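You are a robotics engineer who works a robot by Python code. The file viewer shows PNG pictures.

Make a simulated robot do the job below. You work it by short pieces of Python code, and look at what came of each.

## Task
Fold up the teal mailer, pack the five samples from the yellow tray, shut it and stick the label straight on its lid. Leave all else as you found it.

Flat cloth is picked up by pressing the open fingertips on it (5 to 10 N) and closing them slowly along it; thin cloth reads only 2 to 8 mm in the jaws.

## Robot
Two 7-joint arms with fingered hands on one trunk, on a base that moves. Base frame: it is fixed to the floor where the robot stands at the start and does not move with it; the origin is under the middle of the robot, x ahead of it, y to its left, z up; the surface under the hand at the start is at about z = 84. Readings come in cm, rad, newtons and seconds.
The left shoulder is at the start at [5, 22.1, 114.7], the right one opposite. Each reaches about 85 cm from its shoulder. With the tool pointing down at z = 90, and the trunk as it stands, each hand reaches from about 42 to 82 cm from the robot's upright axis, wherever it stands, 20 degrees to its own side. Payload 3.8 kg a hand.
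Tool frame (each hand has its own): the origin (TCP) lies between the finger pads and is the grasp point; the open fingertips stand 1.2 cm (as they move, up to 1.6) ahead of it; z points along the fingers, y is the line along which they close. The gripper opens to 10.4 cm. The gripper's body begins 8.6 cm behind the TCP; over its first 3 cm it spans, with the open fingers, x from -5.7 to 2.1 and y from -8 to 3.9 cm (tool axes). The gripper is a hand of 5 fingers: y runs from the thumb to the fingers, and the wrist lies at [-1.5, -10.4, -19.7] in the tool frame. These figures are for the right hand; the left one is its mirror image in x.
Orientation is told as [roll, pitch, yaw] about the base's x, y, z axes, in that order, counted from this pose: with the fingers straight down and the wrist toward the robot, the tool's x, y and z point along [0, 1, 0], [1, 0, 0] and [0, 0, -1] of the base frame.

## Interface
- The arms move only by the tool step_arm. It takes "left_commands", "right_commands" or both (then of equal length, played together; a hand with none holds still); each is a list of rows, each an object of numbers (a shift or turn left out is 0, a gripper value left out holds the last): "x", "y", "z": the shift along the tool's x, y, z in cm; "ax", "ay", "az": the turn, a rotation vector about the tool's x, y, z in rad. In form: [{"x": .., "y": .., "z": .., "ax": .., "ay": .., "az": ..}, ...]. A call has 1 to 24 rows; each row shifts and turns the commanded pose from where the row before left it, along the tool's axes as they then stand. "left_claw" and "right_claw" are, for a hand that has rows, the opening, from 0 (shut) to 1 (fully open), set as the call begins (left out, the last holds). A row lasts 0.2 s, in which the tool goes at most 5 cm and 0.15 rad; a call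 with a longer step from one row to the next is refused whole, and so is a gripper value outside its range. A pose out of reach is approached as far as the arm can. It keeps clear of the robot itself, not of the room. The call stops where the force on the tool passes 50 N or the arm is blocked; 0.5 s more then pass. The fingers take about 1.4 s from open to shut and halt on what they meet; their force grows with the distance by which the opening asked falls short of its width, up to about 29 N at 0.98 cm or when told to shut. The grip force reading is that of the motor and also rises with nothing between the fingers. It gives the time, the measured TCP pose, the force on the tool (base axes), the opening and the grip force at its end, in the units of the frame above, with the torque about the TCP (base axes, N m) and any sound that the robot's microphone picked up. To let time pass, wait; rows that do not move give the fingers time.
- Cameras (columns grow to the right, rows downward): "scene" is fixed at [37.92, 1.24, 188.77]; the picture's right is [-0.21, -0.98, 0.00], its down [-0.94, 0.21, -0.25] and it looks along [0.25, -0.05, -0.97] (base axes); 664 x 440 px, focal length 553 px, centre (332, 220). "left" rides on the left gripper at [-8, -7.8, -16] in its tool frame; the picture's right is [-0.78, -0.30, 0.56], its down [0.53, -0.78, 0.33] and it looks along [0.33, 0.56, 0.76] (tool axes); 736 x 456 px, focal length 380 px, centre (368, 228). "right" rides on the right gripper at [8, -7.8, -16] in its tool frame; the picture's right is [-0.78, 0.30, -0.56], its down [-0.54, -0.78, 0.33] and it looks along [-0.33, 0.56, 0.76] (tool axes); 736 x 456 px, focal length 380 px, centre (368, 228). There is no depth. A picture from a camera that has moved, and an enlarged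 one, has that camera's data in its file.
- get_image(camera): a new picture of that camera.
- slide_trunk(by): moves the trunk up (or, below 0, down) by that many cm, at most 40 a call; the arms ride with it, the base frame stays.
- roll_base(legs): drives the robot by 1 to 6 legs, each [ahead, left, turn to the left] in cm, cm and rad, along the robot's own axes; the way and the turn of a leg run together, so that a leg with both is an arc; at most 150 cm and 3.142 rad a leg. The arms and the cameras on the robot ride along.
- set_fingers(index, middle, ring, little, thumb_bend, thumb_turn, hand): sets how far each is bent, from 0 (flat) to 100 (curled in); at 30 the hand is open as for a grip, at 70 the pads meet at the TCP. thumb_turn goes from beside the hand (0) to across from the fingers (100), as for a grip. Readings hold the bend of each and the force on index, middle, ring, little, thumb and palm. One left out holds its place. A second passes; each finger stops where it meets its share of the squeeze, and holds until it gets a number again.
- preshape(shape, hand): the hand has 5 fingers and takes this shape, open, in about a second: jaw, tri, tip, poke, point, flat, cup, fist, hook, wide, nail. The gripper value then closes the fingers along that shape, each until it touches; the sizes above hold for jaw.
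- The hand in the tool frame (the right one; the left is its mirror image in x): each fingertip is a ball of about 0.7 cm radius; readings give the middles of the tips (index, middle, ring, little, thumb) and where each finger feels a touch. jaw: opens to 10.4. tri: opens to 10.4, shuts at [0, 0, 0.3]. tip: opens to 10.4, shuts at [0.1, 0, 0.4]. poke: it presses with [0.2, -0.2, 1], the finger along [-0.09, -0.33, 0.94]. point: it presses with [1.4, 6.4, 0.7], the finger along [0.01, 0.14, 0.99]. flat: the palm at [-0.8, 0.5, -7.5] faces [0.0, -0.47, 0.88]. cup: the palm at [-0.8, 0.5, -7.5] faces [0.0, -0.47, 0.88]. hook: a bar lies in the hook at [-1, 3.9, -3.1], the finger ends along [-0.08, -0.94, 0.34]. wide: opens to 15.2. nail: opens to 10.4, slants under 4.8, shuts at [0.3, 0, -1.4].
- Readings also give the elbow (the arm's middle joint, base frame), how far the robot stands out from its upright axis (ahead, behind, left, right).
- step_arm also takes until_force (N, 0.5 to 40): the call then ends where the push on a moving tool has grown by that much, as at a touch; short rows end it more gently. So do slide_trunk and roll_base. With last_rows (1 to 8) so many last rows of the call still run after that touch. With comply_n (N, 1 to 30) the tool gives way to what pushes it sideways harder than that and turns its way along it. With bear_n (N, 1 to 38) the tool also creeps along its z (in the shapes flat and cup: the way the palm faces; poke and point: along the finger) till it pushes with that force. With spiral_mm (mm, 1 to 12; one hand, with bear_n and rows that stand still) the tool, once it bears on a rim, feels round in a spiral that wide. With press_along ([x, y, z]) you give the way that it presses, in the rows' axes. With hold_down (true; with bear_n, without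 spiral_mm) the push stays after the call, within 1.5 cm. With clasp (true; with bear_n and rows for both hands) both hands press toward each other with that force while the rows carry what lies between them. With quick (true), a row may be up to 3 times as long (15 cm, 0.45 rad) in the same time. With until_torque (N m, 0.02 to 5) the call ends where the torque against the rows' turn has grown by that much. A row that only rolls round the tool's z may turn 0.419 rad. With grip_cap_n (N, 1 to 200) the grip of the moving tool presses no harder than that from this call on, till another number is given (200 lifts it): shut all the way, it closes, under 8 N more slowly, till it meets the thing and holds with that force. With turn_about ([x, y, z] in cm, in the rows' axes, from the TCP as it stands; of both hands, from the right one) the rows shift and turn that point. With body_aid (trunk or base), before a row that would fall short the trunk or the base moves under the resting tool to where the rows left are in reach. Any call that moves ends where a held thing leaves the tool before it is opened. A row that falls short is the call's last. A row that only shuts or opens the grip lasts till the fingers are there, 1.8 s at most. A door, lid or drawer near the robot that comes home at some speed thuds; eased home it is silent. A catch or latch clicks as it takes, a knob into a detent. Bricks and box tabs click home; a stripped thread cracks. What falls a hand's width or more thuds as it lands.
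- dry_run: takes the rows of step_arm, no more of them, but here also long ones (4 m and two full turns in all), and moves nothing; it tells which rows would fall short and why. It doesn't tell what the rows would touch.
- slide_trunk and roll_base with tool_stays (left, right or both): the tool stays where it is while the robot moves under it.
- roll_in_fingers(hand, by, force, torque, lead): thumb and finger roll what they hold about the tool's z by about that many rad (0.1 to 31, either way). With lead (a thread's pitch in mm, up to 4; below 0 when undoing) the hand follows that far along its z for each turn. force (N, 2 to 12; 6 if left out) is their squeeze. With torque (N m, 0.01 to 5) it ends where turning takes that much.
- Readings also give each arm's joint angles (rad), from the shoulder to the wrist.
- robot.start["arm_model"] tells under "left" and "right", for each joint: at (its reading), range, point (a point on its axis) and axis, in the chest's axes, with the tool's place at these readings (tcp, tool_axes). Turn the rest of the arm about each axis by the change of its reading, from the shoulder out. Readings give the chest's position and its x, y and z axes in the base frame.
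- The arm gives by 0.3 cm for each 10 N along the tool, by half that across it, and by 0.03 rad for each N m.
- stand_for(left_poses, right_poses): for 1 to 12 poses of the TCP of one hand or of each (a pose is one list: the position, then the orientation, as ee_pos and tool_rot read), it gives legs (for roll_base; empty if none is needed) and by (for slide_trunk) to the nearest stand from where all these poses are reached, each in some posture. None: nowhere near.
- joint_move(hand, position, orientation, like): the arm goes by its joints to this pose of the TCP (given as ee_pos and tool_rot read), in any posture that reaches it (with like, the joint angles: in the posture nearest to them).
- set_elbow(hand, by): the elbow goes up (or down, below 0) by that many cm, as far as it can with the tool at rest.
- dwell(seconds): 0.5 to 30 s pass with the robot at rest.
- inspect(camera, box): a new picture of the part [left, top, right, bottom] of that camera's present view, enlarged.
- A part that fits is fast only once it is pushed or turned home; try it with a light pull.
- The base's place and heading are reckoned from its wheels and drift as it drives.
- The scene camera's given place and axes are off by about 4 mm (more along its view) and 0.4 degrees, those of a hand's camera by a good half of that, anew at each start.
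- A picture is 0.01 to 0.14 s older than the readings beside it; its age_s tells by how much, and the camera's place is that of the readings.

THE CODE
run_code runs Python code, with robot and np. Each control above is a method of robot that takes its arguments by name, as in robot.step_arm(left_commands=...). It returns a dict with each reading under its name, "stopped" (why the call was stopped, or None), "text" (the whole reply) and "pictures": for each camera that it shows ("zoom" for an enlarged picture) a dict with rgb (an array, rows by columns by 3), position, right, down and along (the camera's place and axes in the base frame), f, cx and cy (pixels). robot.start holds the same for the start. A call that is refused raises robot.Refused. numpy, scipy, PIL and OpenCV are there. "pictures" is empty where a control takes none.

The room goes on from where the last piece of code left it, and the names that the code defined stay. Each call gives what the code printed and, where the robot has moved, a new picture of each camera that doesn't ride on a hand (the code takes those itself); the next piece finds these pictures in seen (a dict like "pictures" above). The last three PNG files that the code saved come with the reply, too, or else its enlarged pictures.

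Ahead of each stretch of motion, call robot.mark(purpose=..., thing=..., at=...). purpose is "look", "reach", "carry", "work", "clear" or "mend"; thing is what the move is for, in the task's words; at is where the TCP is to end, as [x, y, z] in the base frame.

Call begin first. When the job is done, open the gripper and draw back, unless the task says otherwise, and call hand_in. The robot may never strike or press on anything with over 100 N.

Request:
begin()

```text
The code runs in /workdir/runs/start0.
clock: 0.0
left_ee_pos: [47.24, 37.07, 99.01]
left_tool_rot: [0.0, -0.001, -0.001]
left_force: [-0.6, -0.4, 0.2]
left_moment: [-0.01, 0.01, -0.03]
left_gripper_width: 10.4
left_grasp_force: 0.0
left_shape: jaw
left_bend: [30.0, 30.0, 30.0, 30.0, 30.0, 97.0]
left_finger forces: [0.0, 0.0, 0.0, 0.0, 0.1, 0.1]
left_fingertips: [[-0.56, 5.72, 0.28], [1.08, 5.85, 0.38], [2.69, 6.09, -0.04], [4.28, 5.68, -1.95], [0.0, -5.93, 0.14]]
left_joint angles: [0.426, 0.777, 0.258, 2.107, 0.829, -1.763, 0.206]
left_elbow: [13.64, 42.92, 95.86]
right_ee_pos: [46.54, -8.98, 100.09]
right_tool_rot: [-0.001, -0.002, 0.0]
right_force: [0.0, 0.2, -0.7]
right_moment: [0.0, -0.02, 0.03]
right_gripper_width: 10.35
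right_grasp_force: 0.1
right_shape: jaw
right_bend: [30.0, 30.0, 30.0, 30.0, 30.0, 97.0]
right_finger forces: [0.0, 0.0, 0.1, 0.1, 0.1, 0.1]
right_fingertips: [[0.63, 5.75, 0.32], [-1.08, 5.89, 0.4], [-2.78, 5.98, -0.01], [-4.29, 5.67, -1.9], [0.07, -5.91, 0.13]]
right_joint angles: [1.419, 0.768, -1.108, 2.204, 0.908, -1.723, 1.225]
right_elbow: [27.23, -40.44, 109.41]
trunk travel left (down, up): [-22.5, 23.1]
robot x, y, heading: [-0.4, -0.19, 0.001]
stands out: [54.8, 31.6, 50.4, 47.2]
chest position: [1.09, 0.04, 115.05]
chest axes: [[0.99, 0.0, -0.1411], [0.0, 1.0, -0.0001], [0.1411, 0.0001, 0.99]]
at 0 s; pictures: scene
```

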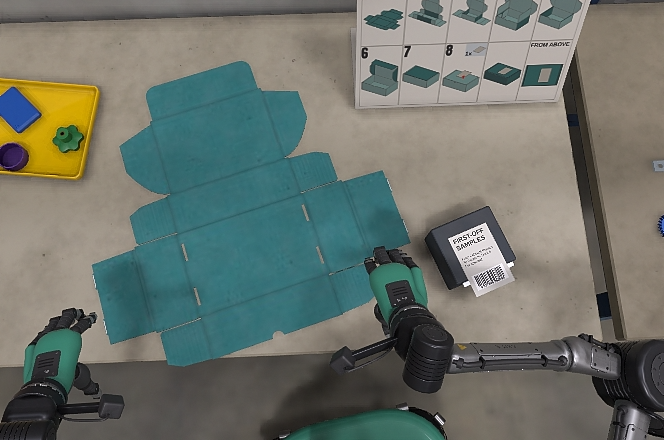

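```python
import numpy as np, json
from PIL import Image
print(robot.start.keys())
print(json.dumps(robot.start["arm_model"],default=str)[:3000])
for k,v in robot.start['pictures'].items():
    print(k,{a:b for a,b in v.items() if a!='rgb'})
r=robot.inspect(camera='scene',box=[345,0,600,120]); Image.fromarray(r['pictures']['zoom']['rgb']).save('z1.png')
r=robot.inspect(camera='scene',box=[70,40,430,380]); Image.fromarray(r['pictures']['zoom']['rgb']).save('z2.png')
r=robot.inspect(camera='scene',box=[410,190,540,310]); Image.fromarray(r['pictures']['zoom']['rgb']).save('z3.png')
print({a:b for a,b in r['pictures']['zoom'].items() if a!='rgb'}, r['pictures']['zoom']['rgb'].shape)
```

```text
dict_keys(['stopped', 'text', 'clock', 'left_ee_pos', 'left_tool_rot', 'left_force', 'left_moment', 'left_gripper_width', 'left_grasp_force', 'left_shape', 'left_bend', 'left_finger forces', 'left_fingertips', 'left_joint angles', 'left_elbow', 'right_ee_pos', 'right_tool_rot', 'right_force', 'right_moment', 'right_gripper_width', 'right_grasp_force', 'right_shape', 'right_bend', 'right_finger forces', 'right_fingertips', 'right_joint angles', 'right_elbow', 'trunk travel left (down, up)', 'robot x, y, heading', 'stands out', 'chest position', 'chest axes', 'pictures', 'arm_model'])
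{"left": {"at": [0.42534, 0.77615, 0.25883, 2.10591, 0.82921, -1.76243, 0.20525], "range": [[-1.15192, 2.96706], [-0.40143, 2.56563], [-2.56563, 2.56563], [0.03491, 2.51327], [-2.86234, 2.86234], [-2.00713, 2.00713], [-3.00197, 3.00197]], "point": [[3.97, 15.2, 0.02], [3.97, 22.1, 0.02], [6.55, 28.24, -5.67], [14.96, 43.1, -17.29], [22.63, 43.06, -9.54], [34.75, 38.6, 8.64], [38.65, 38.6, 4.76]], "axis": [[0.0, -1.0, -0.0001], [0.9108, 0.0, 0.4128], [-0.2946, -0.7005, 0.65], [0.5127, -0.6899, -0.5111], [-0.5435, 0.2001, -0.8153], [-0.1438, -0.979, -0.1444], [-0.7084, 0.0, 0.7058]], "slides": [false, false, false, false, false, false, false], "tcp": [47.87, 37.1, -9.42], "tool_axes": [[0.0, 1.0, 0.0001], [0.99, 0.0, 0.141], [0.141, 0.0, -0.99]]}, "right": {"at": [1.41913, 0.76882, -1.10828, 2.20418, 0.90775, -1.72351, 1.22557], "range": [[-1.15192, 2.96706], [-0.40143, 2.56563], [-2.56563, 2.56563], [0.03491, 2.51327], [-2.86234, 2.86234], [-2.00713, 2.00713], [-3.00197, 3.00197]], "point": [[3.97, -15.21, 0.02], [3.97, -22.12, 0.02], [10.2, -28.21, -0.93], [26.74, -40.52, -2.12], [30.99, -31.29, 1.84], [33.87, -10.55, 9.52], [37.77, -10.55, 5.64]], "axis": [[0.0, -1.0, -0.0001], [-0.1508, 0.0001, -0.9886], [0.7106, -0.6952, -0.1085], [-0.1717, -0.3208, 0.9315], [0.1295, 0.9299, 0.3442], [0.664, -0.3391, 0.6665], [0.7082, -0.0009, -0.706]], "slides": [false, false, false, false, false, false, false], "tcp": [46.99, -9.06, -8.54], "tool_axes": [[0.0012, 1.0, -0.0001], [0.99, -0.0011, 0.1407], [0.1407, -0.0002, -0.99]]}}
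scene {'position': array([ 37.92,   1.24, 188.77]), 'right': array([-0.2146, -0.9767,  0.    ]), 'down': array([-0.9449,  0.2076, -0.2533]), 'along': array([ 0.2474, -0.0544, -0.9674]), 'f': 553.4, 'cx': 332.0, 'cy': 220.0, 'age_s': 0.053}
right {'position': array([ 38.65,  -0.95, 116.02]), 'right': array([ 0.2972, -0.7754,  0.5573]), 'down': array([-0.7768, -0.5357, -0.3311]), 'along': array([ 0.5553, -0.3344, -0.7614]), 'f': 379.5, 'cx': 368.0, 'cy': 228.0, 'age_s': 0.031}
left {'position': array([ 39.29,  28.99, 115.17]), 'right': array([-0.2959, -0.7757, -0.5574]), 'down': array([-0.7765,  0.5352, -0.3325]), 'along': array([ 0.5563,  0.3344, -0.7607]), 'f': 379.5, 'cx': 368.0, 'cy': 228.0, 'age_s': 0.031}
{'position': array([ 37.92,   1.24, 188.77]), 'right': array([-0.2146, -0.9767,  0.    ]), 'down': array([-0.9449,  0.2076, -0.2533]), 'along': array([ 0.2474, -0.0544, -0.9674]), 'f': 2029.0, 'cx': -192.3, 'cy': 110.0, 'age_s': 0.053} (440, 664, 3)
at 0 s; pictures: z1.png, z2.png, z3.png
```

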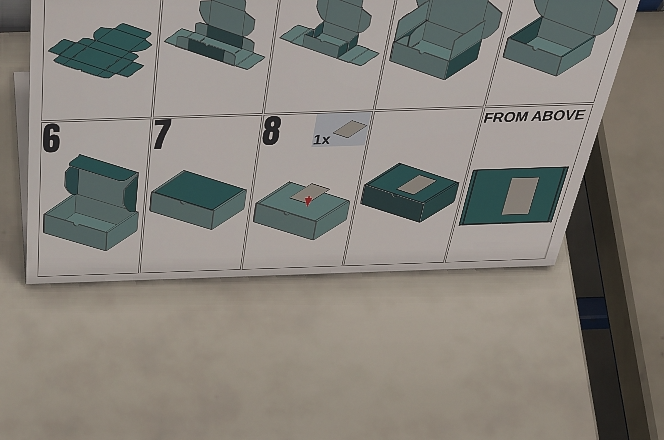

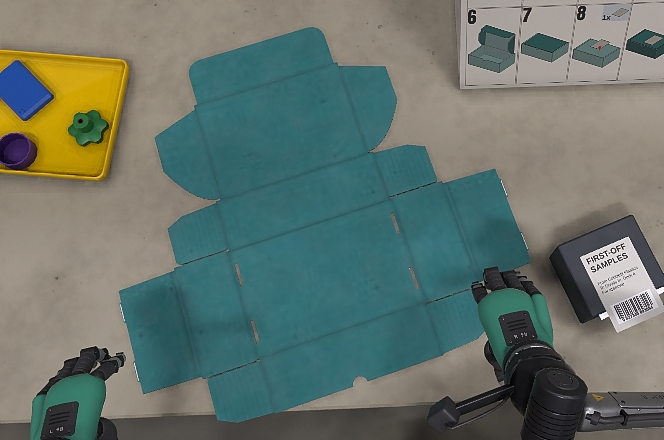

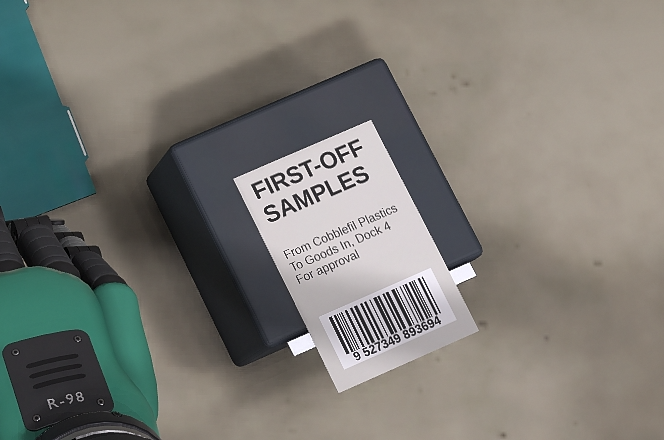

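```python
L=robot.get_image(camera='left')['pictures']['left']; Image.fromarray(L['rgb']).save('l.png')
R=robot.get_image(camera='right')['pictures']['right']; Image.fromarray(R['rgb']).save('r.png')
S=robot.get_image(camera='scene')['pictures']['scene']
r=robot.inspect(camera='scene',box=[355,0,480,60]); Image.fromarray(r['pictures']['zoom']['rgb']).save('z1.png')
```

```text
at 0 s; pictures: l.png, r.png, z1.png
```

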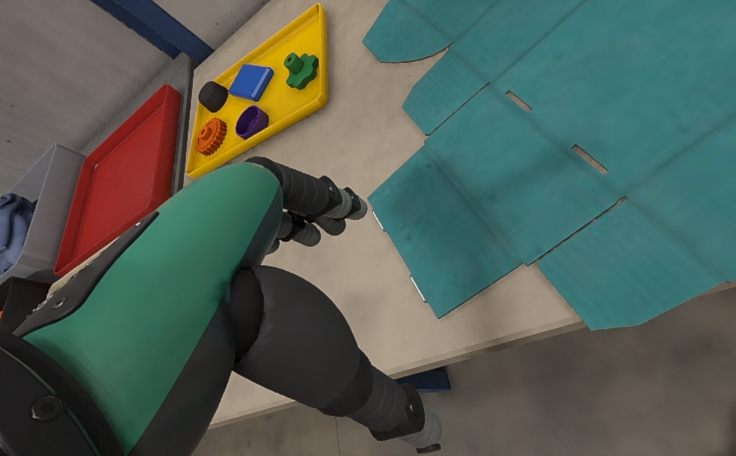

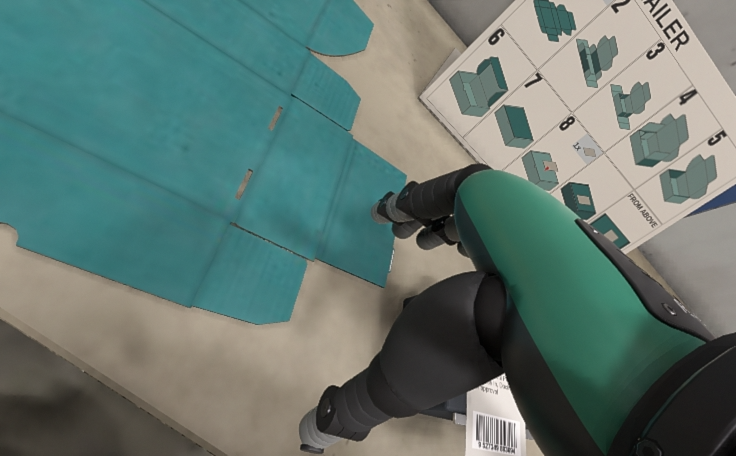

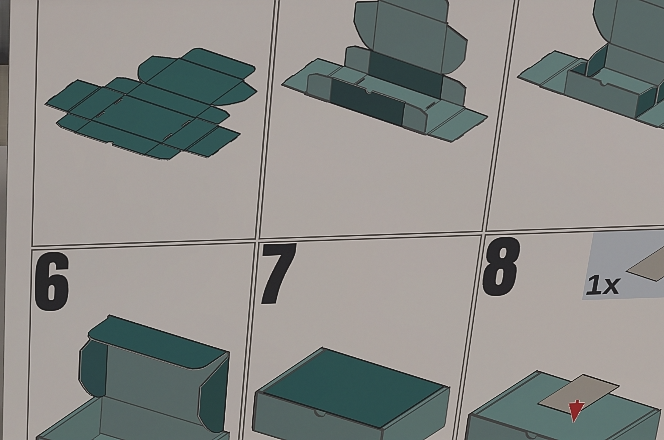

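```python
r=robot.inspect(camera='right',box=[520,0,736,140]); Image.fromarray(r['pictures']['zoom']['rgb']).save('z1.png')
r=robot.inspect(camera='right',box=[580,90,736,220]); Image.fromarray(r['pictures']['zoom']['rgb']).save('z2.png')
r=robot.inspect(camera='left',box=[170,0,350,180]); Image.fromarray(r['pictures']['zoom']['rgb']).save('z3.png')
```

```text
at 0 s; pictures: z1.png, z2.png, z3.png
```

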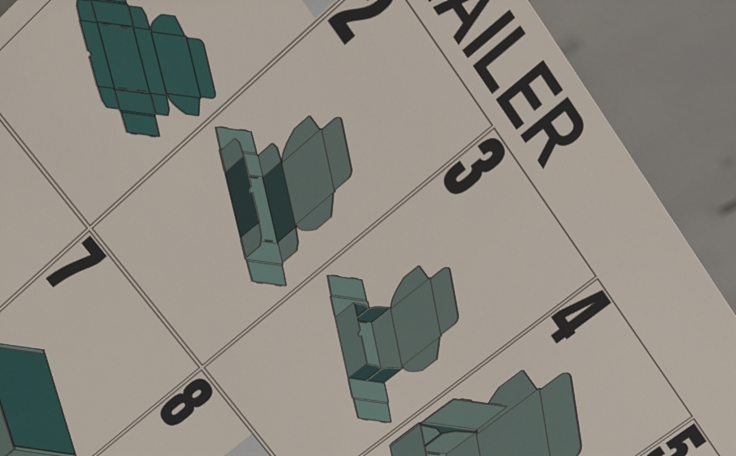

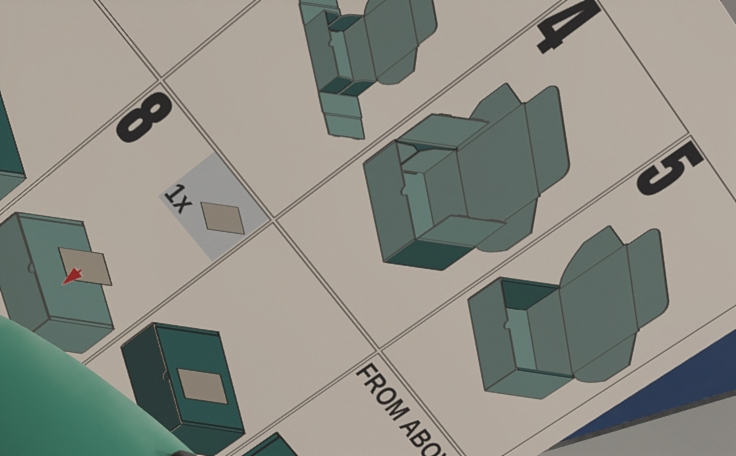

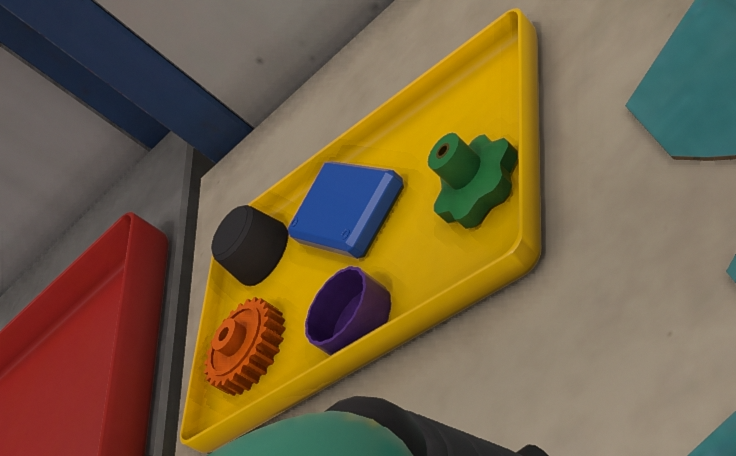

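```python
r=robot.inspect(camera='scene',box=[435,0,590,50]); Image.fromarray(r['pictures']['zoom']['rgb']).save('z1.png')
r=robot.inspect(camera='scene',box=[470,35,580,105]); Image.fromarray(r['pictures']['zoom']['rgb']).save('z2.png')
r=robot.inspect(camera='scene',box=[355,40,465,110]); Image.fromarray(r['pictures']['zoom']['rgb']).save('z3.png')
```

```text
at 0 s; pictures: z1.png, z2.png, z3.png
```

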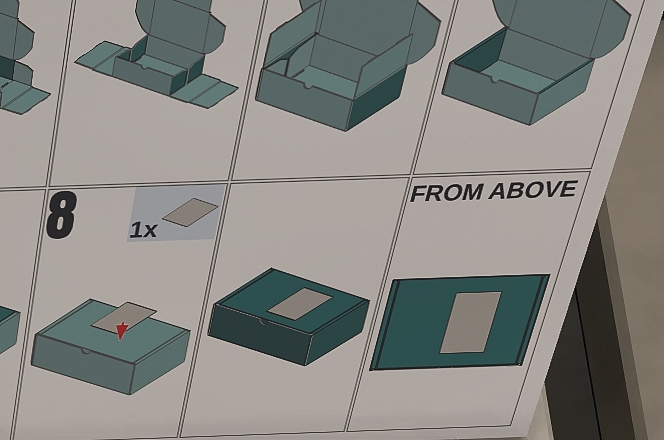

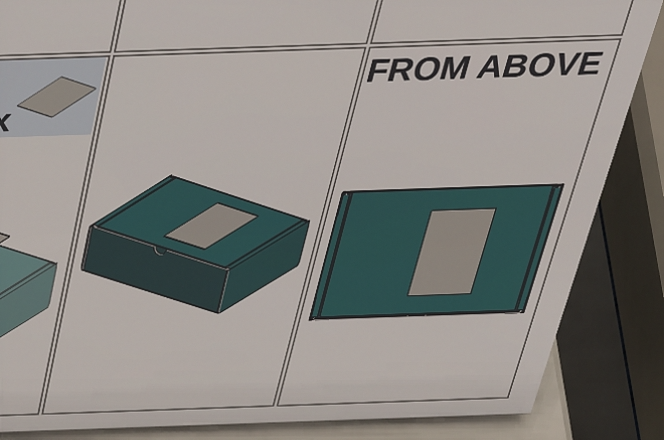

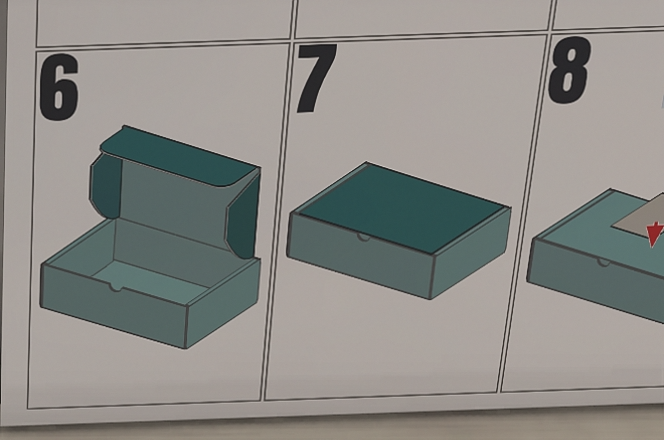

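```python
import cv2
from scipy.spatial.transform import Rotation as Rot
def proj(cam,P):
    P=np.asarray(P,float); d=P-cam['position']
    x=d@cam['right']; y=d@cam['down']; z=d@cam['along']
    return np.stack([cam['cx']+cam['f']*x/z, cam['cy']+cam['f']*y/z],-1)
def ray(cam,u,v):
    d=cam['along']+cam['right']*(u-cam['cx'])/cam['f']+cam['down']*(v-cam['cy'])/cam['f']
    return d/np.linalg.norm(d)
def unproj(cam,u,v,z):
    d=ray(cam,u,v); t=(z-cam['position'][2])/d[2]; return cam['position']+t*d
def tri(obs):
    A=np.zeros((3,3)); b=np.zeros(3)
    for cam,u,v in obs:
        d=ray(cam,u,v); M=np.eye(3)-np.outer(d,d); A+=M; b+=M@cam['position']
    P=np.linalg.solve(A,b)
    return P,[float(np.linalg.norm(np.cross(P-c['position'],ray(c,u,v)))) for c,u,v in obs]
def zoom(camera,box):
    return robot.inspect(camera=camera,box=[int(b) for b in box])['pictures']['zoom']
def save(img,name): Image.fromarray(img).save(name)
def ortho(cams,xr,yr,z,res=20):
    # picture: up=+x, left=+y
    xs=np.arange(xr[1],xr[0],-1/res); ys=np.arange(yr[1],yr[0],-1/res)
    X,Y=np.meshgrid(xs,ys,indexing='ij'); P=np.stack([X,Y,np.full_like(X,z)],-1)
    out=np.zeros(X.shape+(3,),np.uint8)
    for c in cams:
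        uv=proj(c,P).astype(np.float32); h,w=c['rgb'].shape[:2]
        m=(uv[...,0]>1)&(uv[...,0]<w-2)&(uv[...,1]>1)&(uv[...,1]<h-2)&(((P-c['position'])@c['along'])>0)
        im=cv2.remap(c['rgb'],uv[...,0]-0.5,uv[...,1]-0.5,cv2.INTER_LINEAR)
        out[m]=im[m]
    return out
tiles=[]
for v0 in range(40,380,100):
    for u0 in range(70,430,155):
        tiles.append(zoom('scene',[u0,v0,u0+166,v0+110]))
S0=S; L0=L; R0=R; tiles0=tiles
o=ortho([S]+tiles,(28,98),(-24,48),84.2,res=16)
def grid(o,xr,yr,res,step=5):
    o=o.copy()
    for x in np.arange(np.ceil(xr[0]/step)*step,xr[1],step):
        r=int(round((xr[1]-x)*res)); cv2.line(o,(0,r),(10,r),(255,0,0),1); cv2.putText(o,'%g'%x,(12,r+4),0,0.4,(255,0,0),1)
    for y in np.arange(np.ceil(yr[0]/step)*step,yr[1],step):
        c=int(round((yr[1]-y)*res)); cv2.line(o,(c,0),(c,10),(255,0,0),1); cv2.putText(o,'%g'%y,(c-8,22),0,0.4,(255,0,0),1)
    return o
save(grid(o,(28,98),(-24,48),16),'o.png'); print(o.shape)
```

```text
Traceback (most recent call last):
  File "code5", line 36, in <module>
    tiles.append(zoom('scene',[u0,v0,u0+166,v0+110]))
                 ~~~~^^^^^^^^^^^^^^^^^^^^^^^^^^^^^^^
  File "code5", line 20, in zoom
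    return robot.inspect(camera=camera,box=[int(b) for b in box])['pictures']['zoom']
           ~~~~~~~~~~~~~^^^^^^^^^^^^^^^^^^^^^^^^^^^^^^^^^^^^^^^^^
Refused: 450 is not a number from 0 to 440
at 0 s; pictures: 021_zoom.png, 022_zoom.png, 023_zoom.png
```

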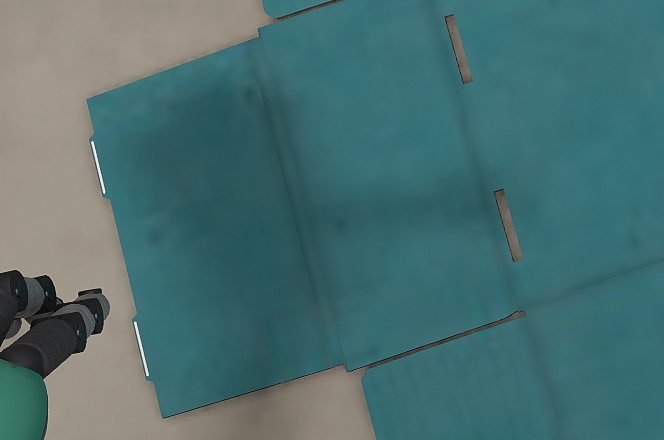

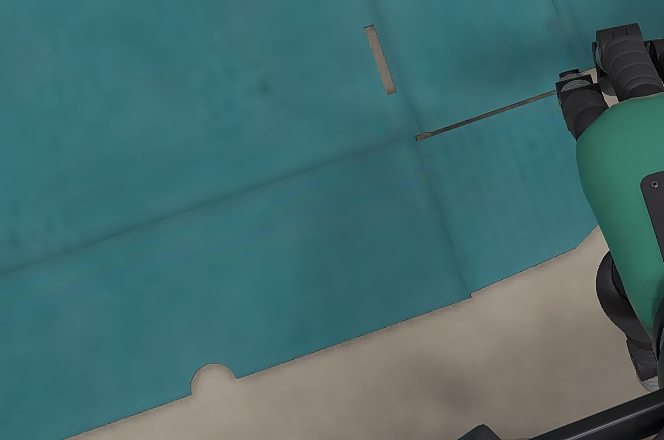

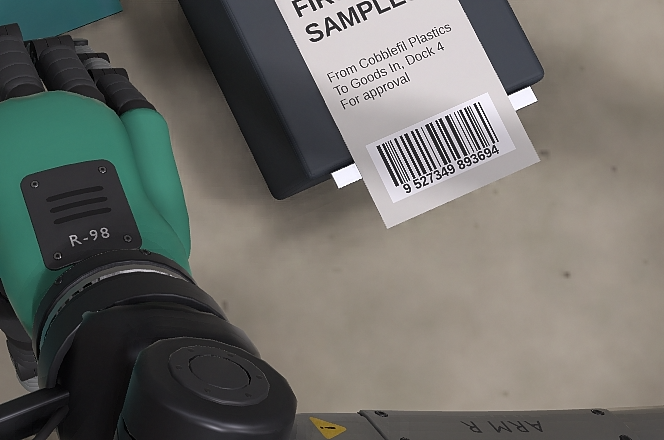

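```python
tiles=[]
for v0 in [40,135,230,325]:
    for u0 in range(70,430,155):
        tiles.append(zoom('scene',[u0,v0,u0+166,v0+110]))
S0=S; L0=L; R0=R; tiles0=tiles
o=ortho([S]+tiles,(28,98),(-24,48),84.2,res=16)
def grid(o,xr,yr,res,step=5):
    o=o.copy()
    for x in np.arange(np.ceil(xr[0]/step)*step,xr[1],step):
        r=int(round((xr[1]-x)*res)); cv2.line(o,(0,r),(10,r),(255,0,0),1); cv2.putText(o,'%g'%x,(12,r+4),0,0.4,(255,0,0),1)
    for y in np.arange(np.ceil(yr[0]/step)*step,yr[1],step):
        c=int(round((yr[1]-y)*res)); cv2.line(o,(c,0),(c,10),(255,0,0),1); cv2.putText(o,'%g'%y,(c-8,22),0,0.4,(255,0,0),1)
    return o
save(grid(o,(28,98),(-24,48),16),'o.png'); print(o.shape)
```

```text
(1120, 1152, 3)
at 0 s; pictures: o.png
```

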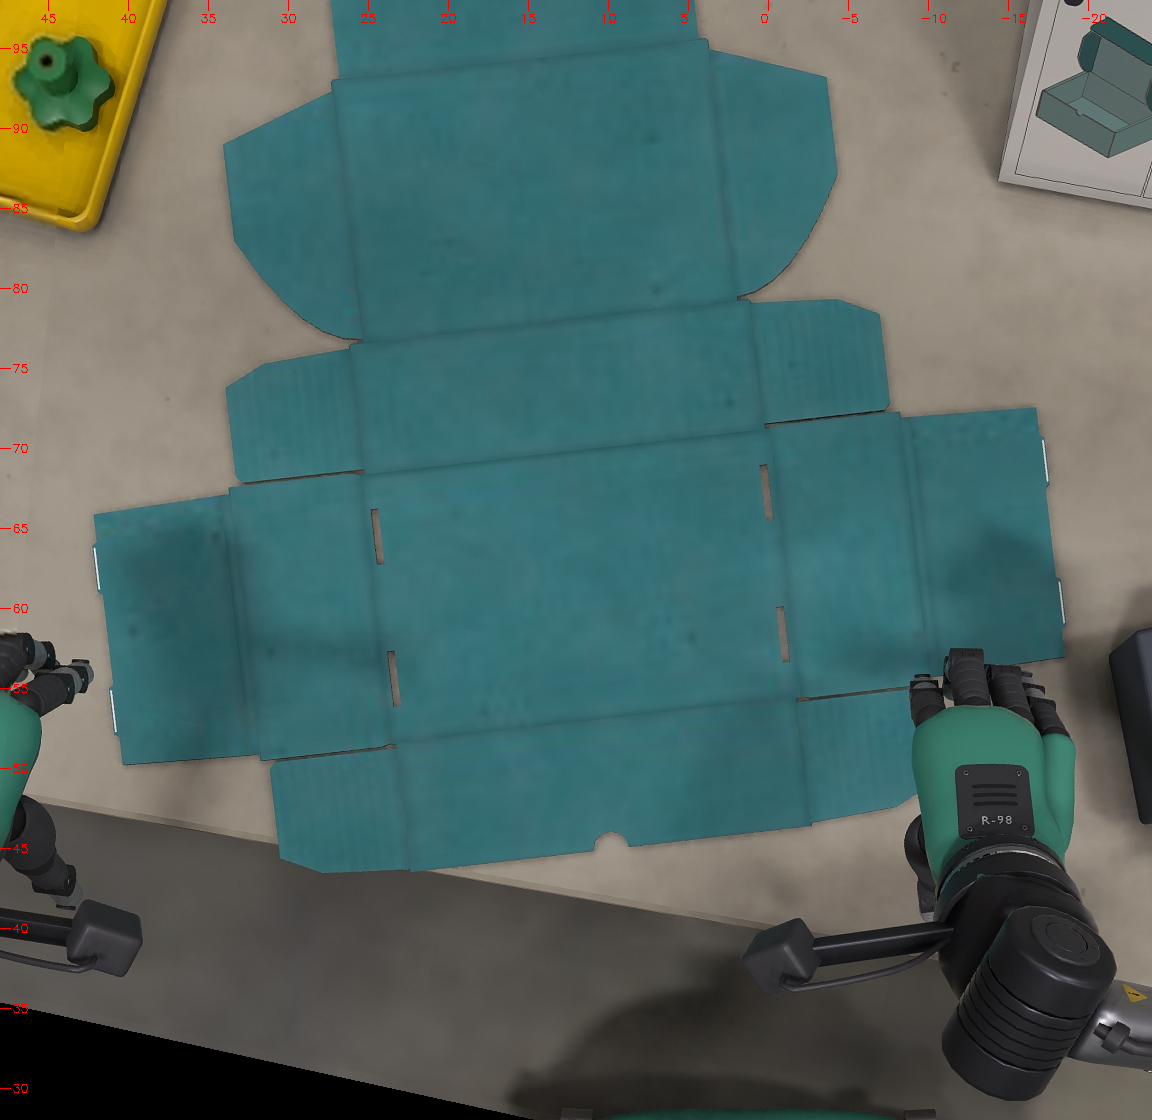

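```python
def P_(r,c,xr=(28,98),yr=(-24,48),res=16): return np.array([xr[1]-r/res, yr[1]-c/res])
zl=[zoom('left',[480,70,660,220]),zoom('left',[350,180,560,340])]
zr=[zoom('right',[190,70,370,240]),zoom('right',[180,200,420,340])]
save(zl[0]['rgb'],'z1.png'); save(zr[0]['rgb'],'z2.png')
oL=ortho([L0]+zl,(38,98),(-24,48),84.2,res=8); oR=ortho([R0]+zr,(38,98),(-24,48),84.2,res=8); oS=ortho([S0]+tiles0,(38,98),(-24,48),84.2,res=8)
save(np.vstack([np.hstack([oL,oR]),np.hstack([(oL//2+oS//2),(oR//2+oS//2)])]),'o.png')
```

```text
at 0 s; pictures: z1.png, z2.png, o.png
```

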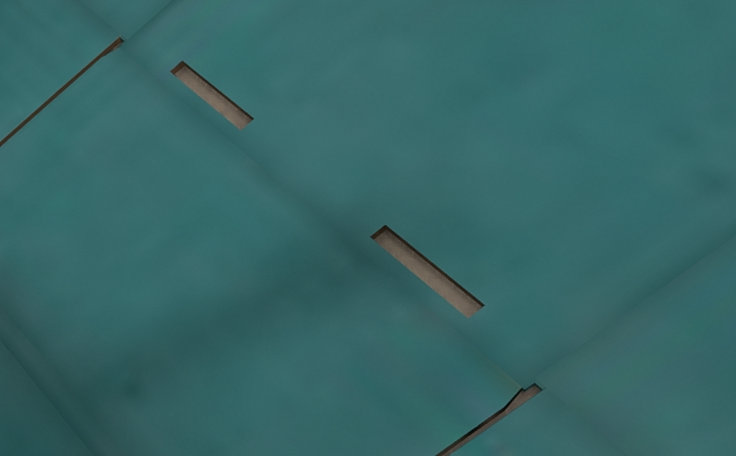

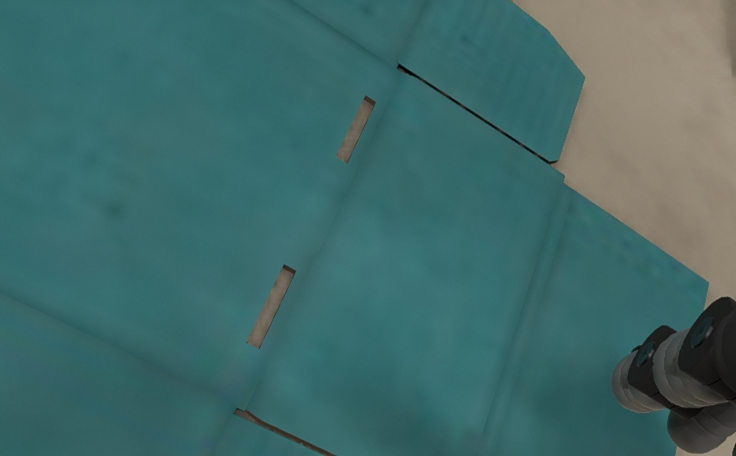

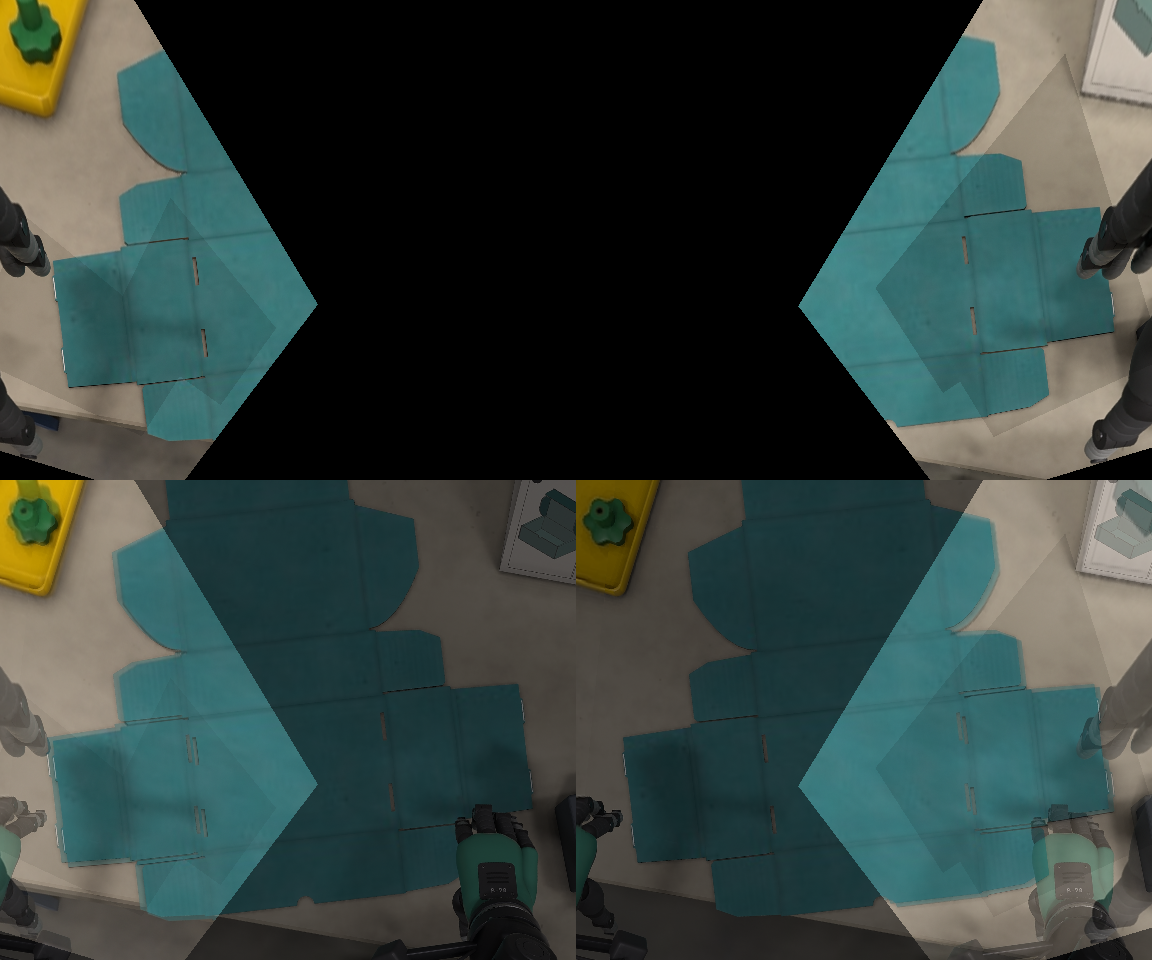

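```python
class BF:
    def __init__(s,c,ang,z=84.0): s.c=np.array([c[0],c[1],z]); s.ang=ang; s.R=Rot.from_euler('z',ang).as_matrix()
    def w(s,p): return np.asarray(p,float)@s.R.T+s.c
    def d(s,p): return np.asarray(p,float)@s.R.T
    def b(s,P): return (np.asarray(P,float)-s.c)@s.R
def orthoB(cams,B,ur,vr,h,res=20,step=2):
    us=ur[1]-(np.arange(int((ur[1]-ur[0])*res))+.5)/res; vs=vr[1]-(np.arange(int((vr[1]-vr[0])*res))+.5)/res
    U,V=np.meshgrid(us,vs,indexing='ij'); P=B.w(np.stack([U,V,np.full_like(U,h)],-1))
    out=np.zeros(U.shape+(3,),np.uint8)
    for c in cams:
        uv=proj(c,P).astype(np.float32); hh,w=c['rgb'].shape[:2]
        m=(uv[...,0]>1)&(uv[...,0]<w-2)&(uv[...,1]>1)&(uv[...,1]<hh-2)&(((P-c['position'])@c['along'])>0)
        im=cv2.remap(c['rgb'],uv[...,0]-0.5,uv[...,1]-0.5,cv2.INTER_LINEAR)
        out[m]=im[m]
    return grid(out,ur,vr,res,step) if step else out
Bs=BF((61.4,11.65),np.radians(6.5))
o=orthoB([S0]+tiles0,Bs,(-20,44),(-33,33),0.2,res=18)
save(o,'o.png')
def contrast(o,lo=40,hi=150): return np.clip((o.astype(float)-lo)*255/(hi-lo),0,255).astype(np.uint8)
save(contrast(orthoB([S0]+tiles0,Bs,(-18,18),(8,33),0.2,res=36,step=1)),'o2.png')
```

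```text
at 0 s; pictures: o.png, o2.png
```

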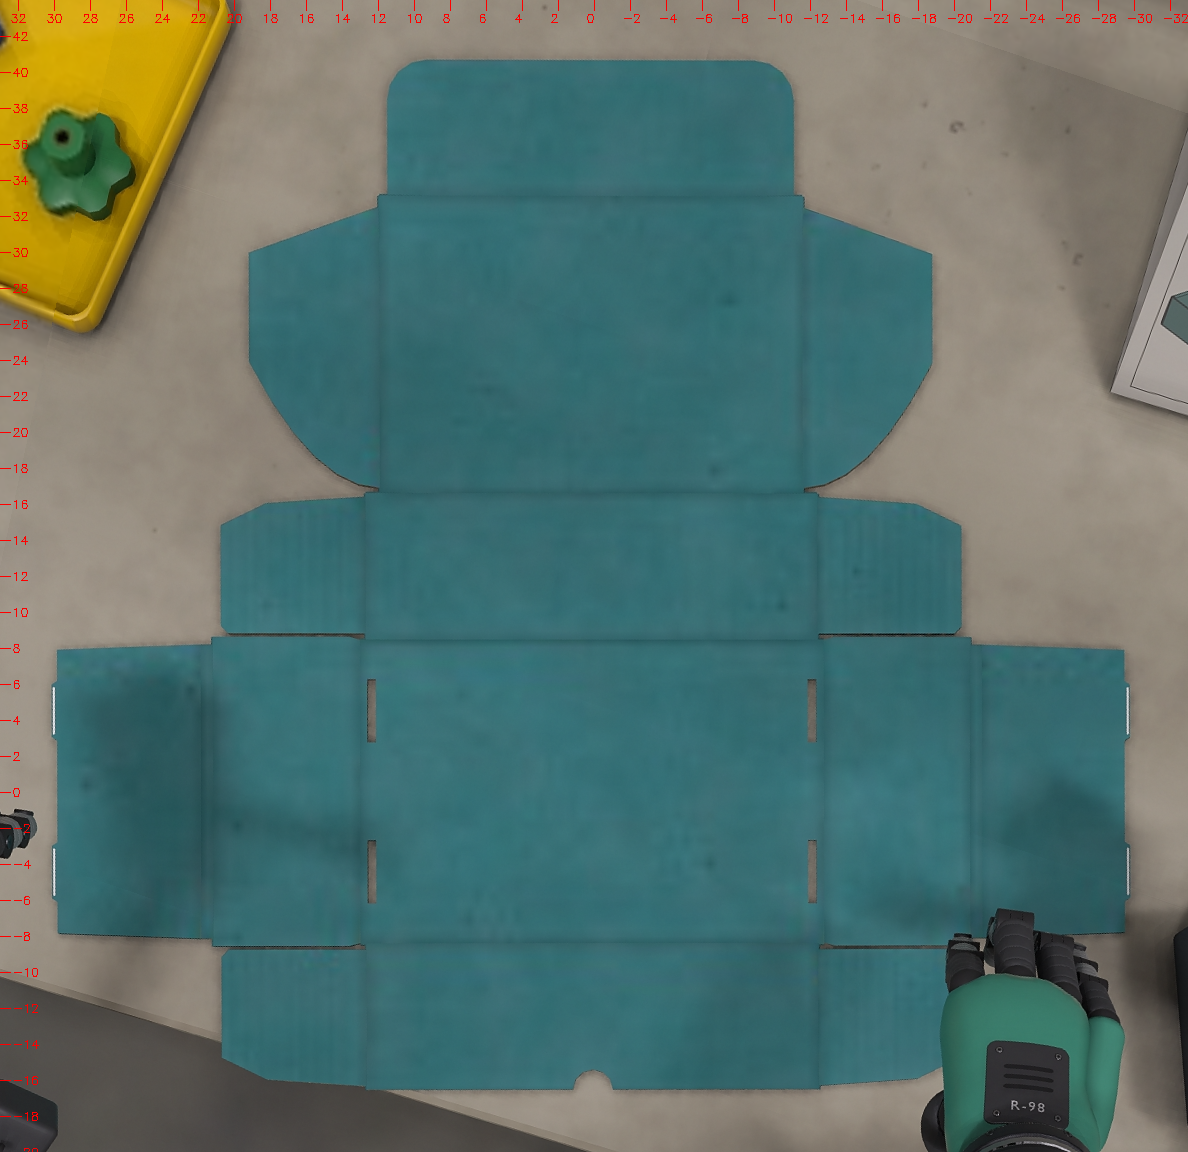

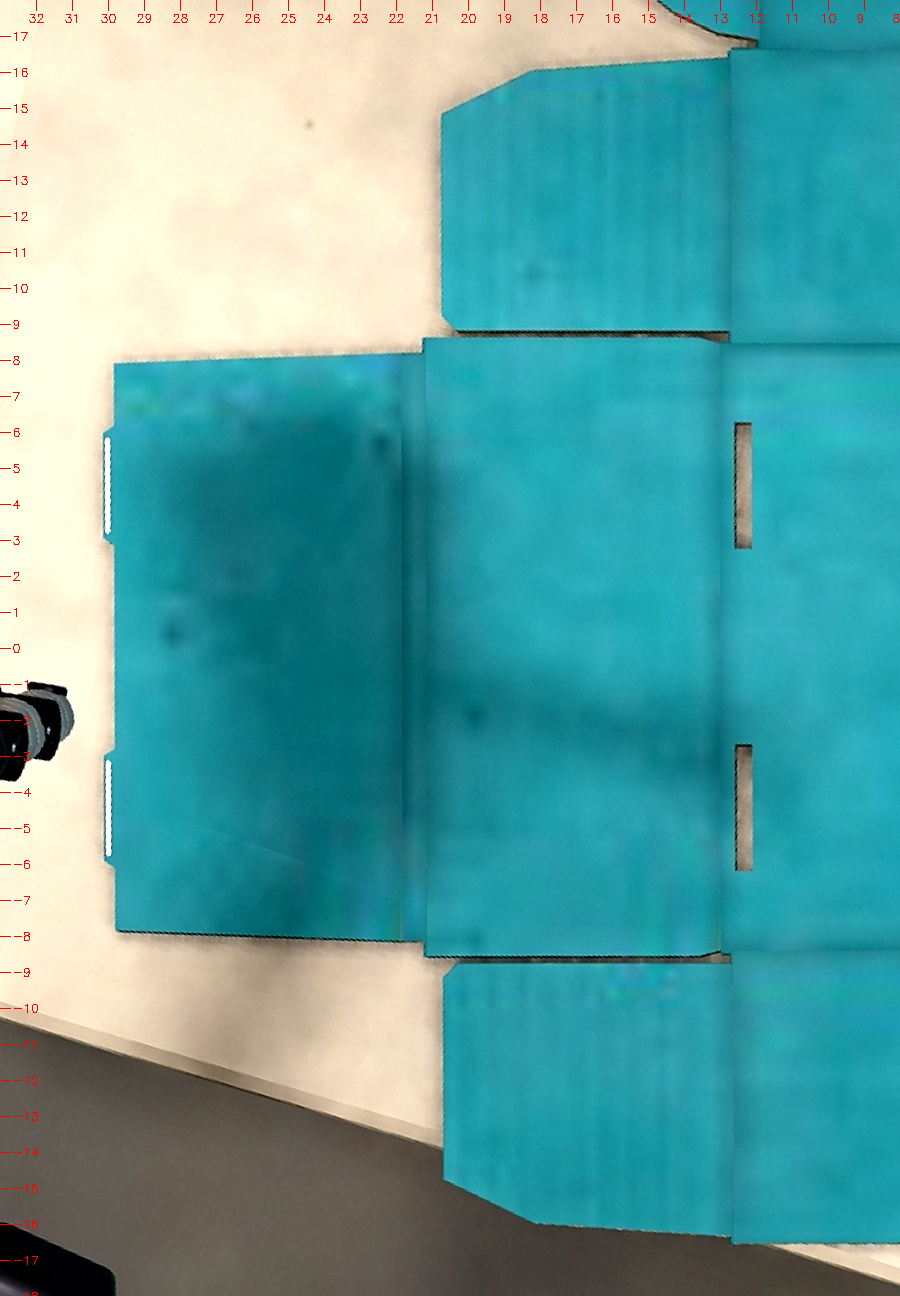

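```python
a=zoom('left',[350,170,510,330]); b=zoom('left',[500,230,736,350]); c=zoom('right',[250,200,420,340])
save(a['rgb'],'z1.png'); save(b['rgb'],'z2.png'); save(c['rgb'],'z3.png')
ZA,ZB,ZC=a,b,c
```

```text
at 0 s; pictures: z1.png, z2.png, z3.png
```

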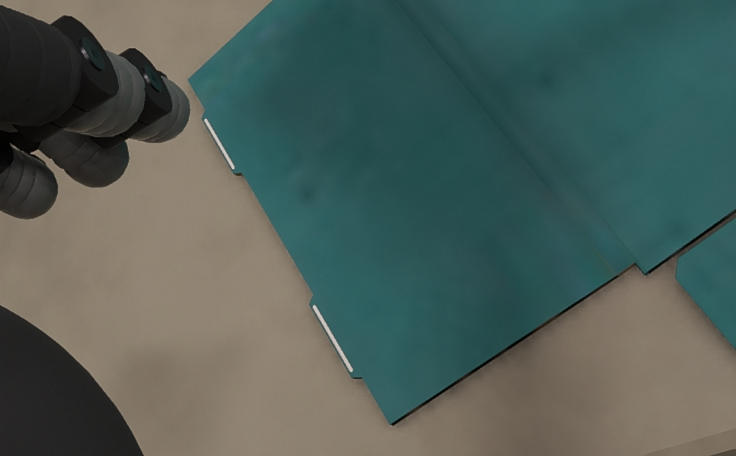

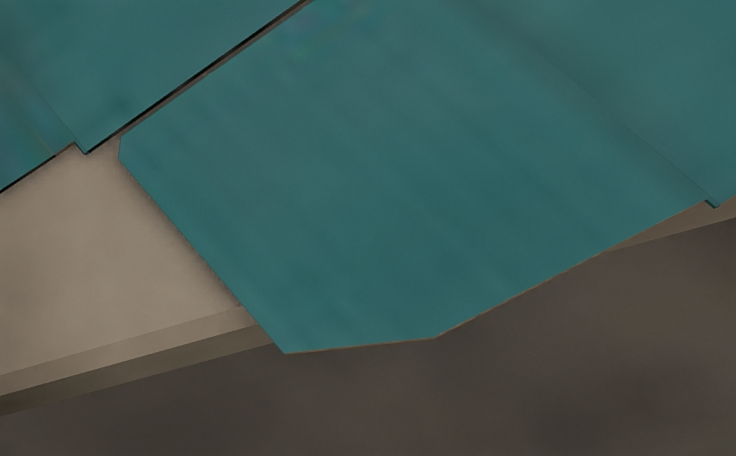

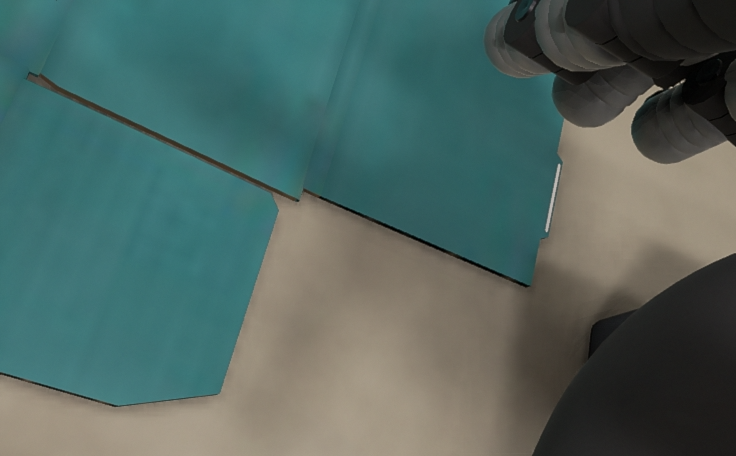

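```python
oL=orthoB([L0]+zl+[ZA,ZB],Bs,(-18,18),(8,33),0.2,res=24,step=1)
oR=orthoB([R0]+zr+[ZC],Bs,(-18,18),(-33,-8),0.2,res=24,step=1)
save(np.hstack([oL,oR]),'o.png')
o=ortho([S0],(20,125),(-65,85),84.0,res=8); save(grid(o,(20,125),(-65,85),8,10),'o2.png')
```

```text
at 0 s; pictures: o.png, o2.png
```

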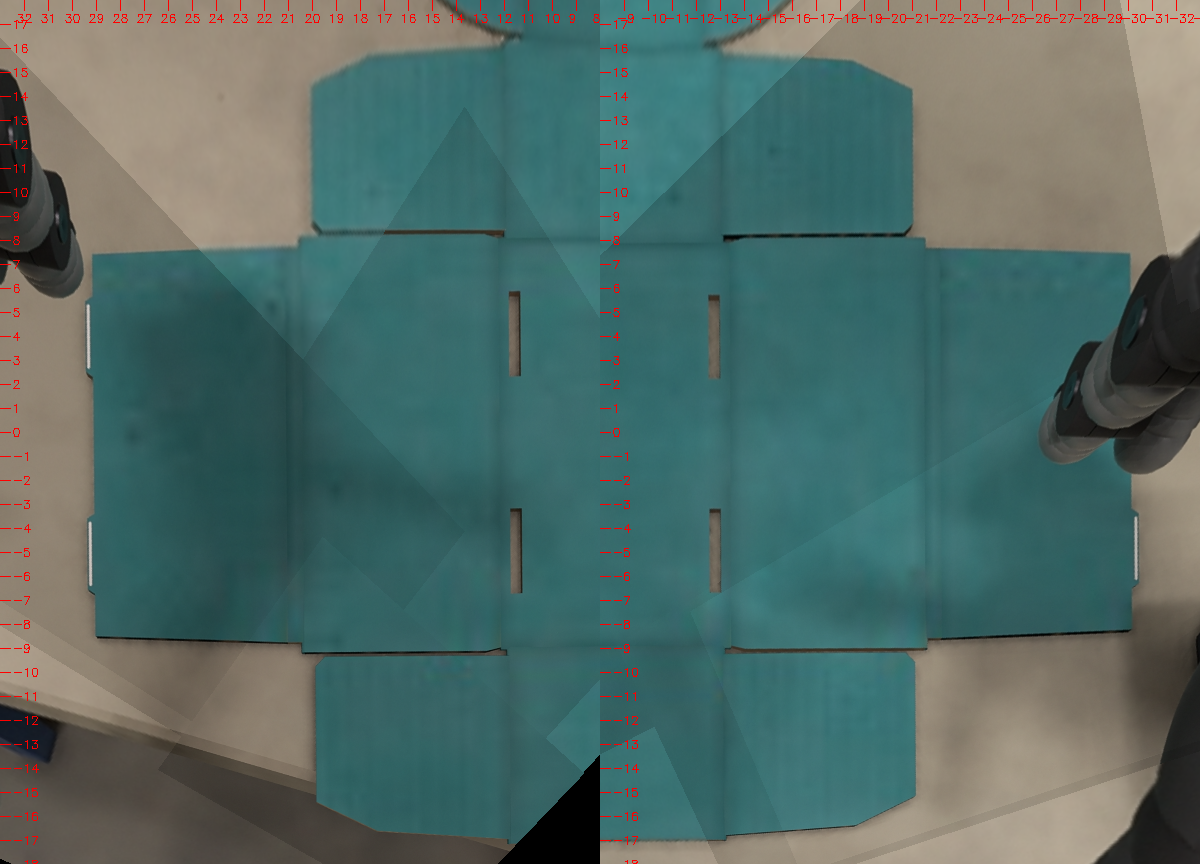

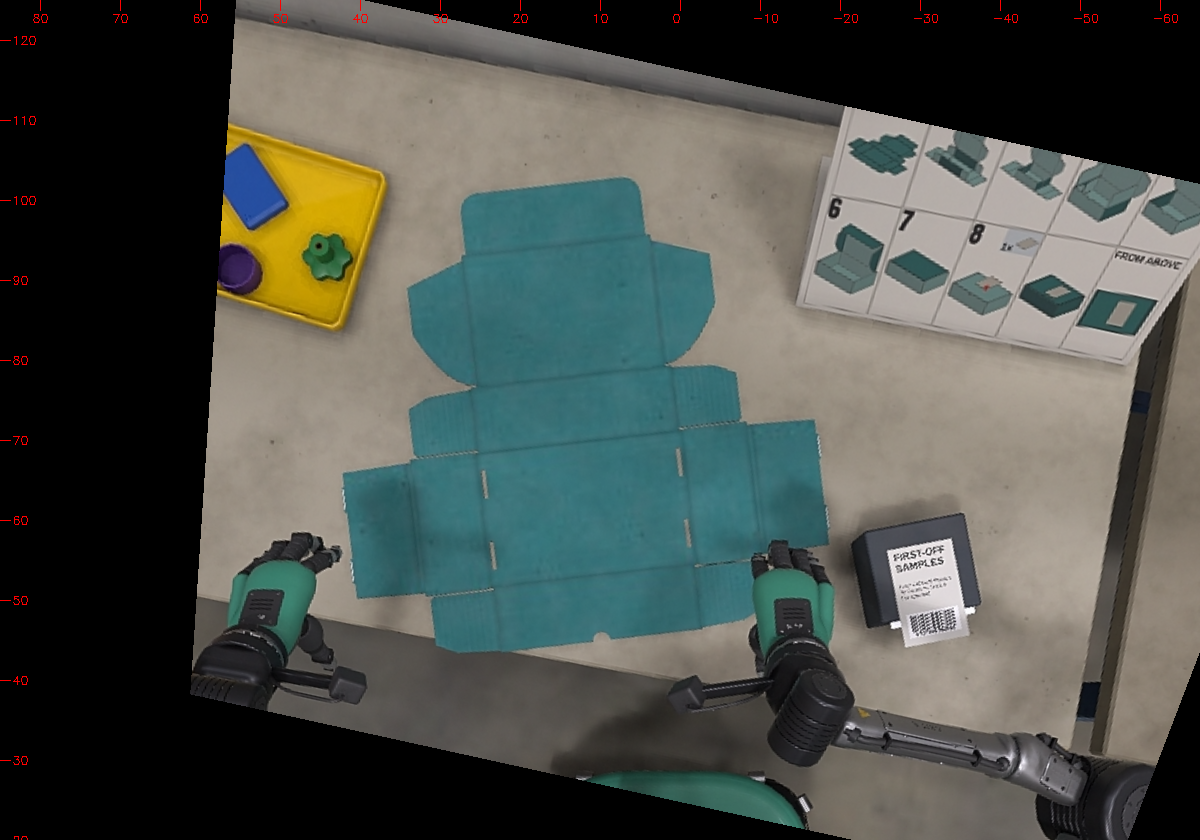

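```python
a=zoom('left',[270,160,400,260]); b=zoom('right',[280,370,400,456]); c=zoom('scene',[20,295,130,410])
save(a['rgb'],'z1.png'); save(b['rgb'],'z2.png'); save(c['rgb'],'z3.png')
print(robot.start['text'])
print([m for m in dir(robot) if not m.startswith('_')])
```

```text
clock: 0.0
left_ee_pos: [47.24, 37.07, 99.01]
left_tool_rot: [0.0, -0.001, -0.001]
left_force: [-0.6, -0.4, 0.2]
left_moment: [-0.01, 0.01, -0.03]
left_gripper_width: 10.4
left_grasp_force: 0.0
left_shape: jaw
left_bend: [30.0, 30.0, 30.0, 30.0, 30.0, 97.0]
left_finger forces: [0.0, 0.0, 0.0, 0.0, 0.1, 0.1]
left_fingertips: [[-0.56, 5.72, 0.28], [1.08, 5.85, 0.38], [2.69, 6.09, -0.04], [4.28, 5.68, -1.95], [0.0, -5.93, 0.14]]
left_joint angles: [0.426, 0.777, 0.258, 2.107, 0.829, -1.763, 0.206]
left_elbow: [13.64, 42.92, 95.86]
right_ee_pos: [46.54, -8.98, 100.09]
right_tool_rot: [-0.001, -0.002, 0.0]
right_force: [0.0, 0.2, -0.7]
right_moment: [0.0, -0.02, 0.03]
right_gripper_width: 10.35
right_grasp_force: 0.1
right_shape: jaw
right_bend: [30.0, 30.0, 30.0, 30.0, 30.0, 97.0]
right_finger forces: [0.0, 0.0, 0.1, 0.1, 0.1, 0.1]
right_fingertips: [[0.63, 5.75, 0.32], [-1.08, 5.89, 0.4], [-2.78, 5.98, -0.01], [-4.29, 5.67, -1.9], [0.07, -5.91, 0.13]]
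right_joint angles: [1.419, 0.768, -1.108, 2.204, 0.908, -1.723, 1.225]
right_elbow: [27.23, -40.44, 109.41]
trunk travel left (down, up): [-22.5, 23.1]
robot x, y, heading: [-0.4, -0.19, 0.001]
stands out: [54.8, 31.6, 50.4, 47.2]
chest position: [1.09, 0.04, 115.05]
chest axes: [[0.99, 0.0, -0.1411], [0.0, 1.0, -0.0001], [0.1411, 0.0001, 0.99]]
['Refused', 'start']
at 0 s; pictures: z1.png, z2.png, z3.png
```

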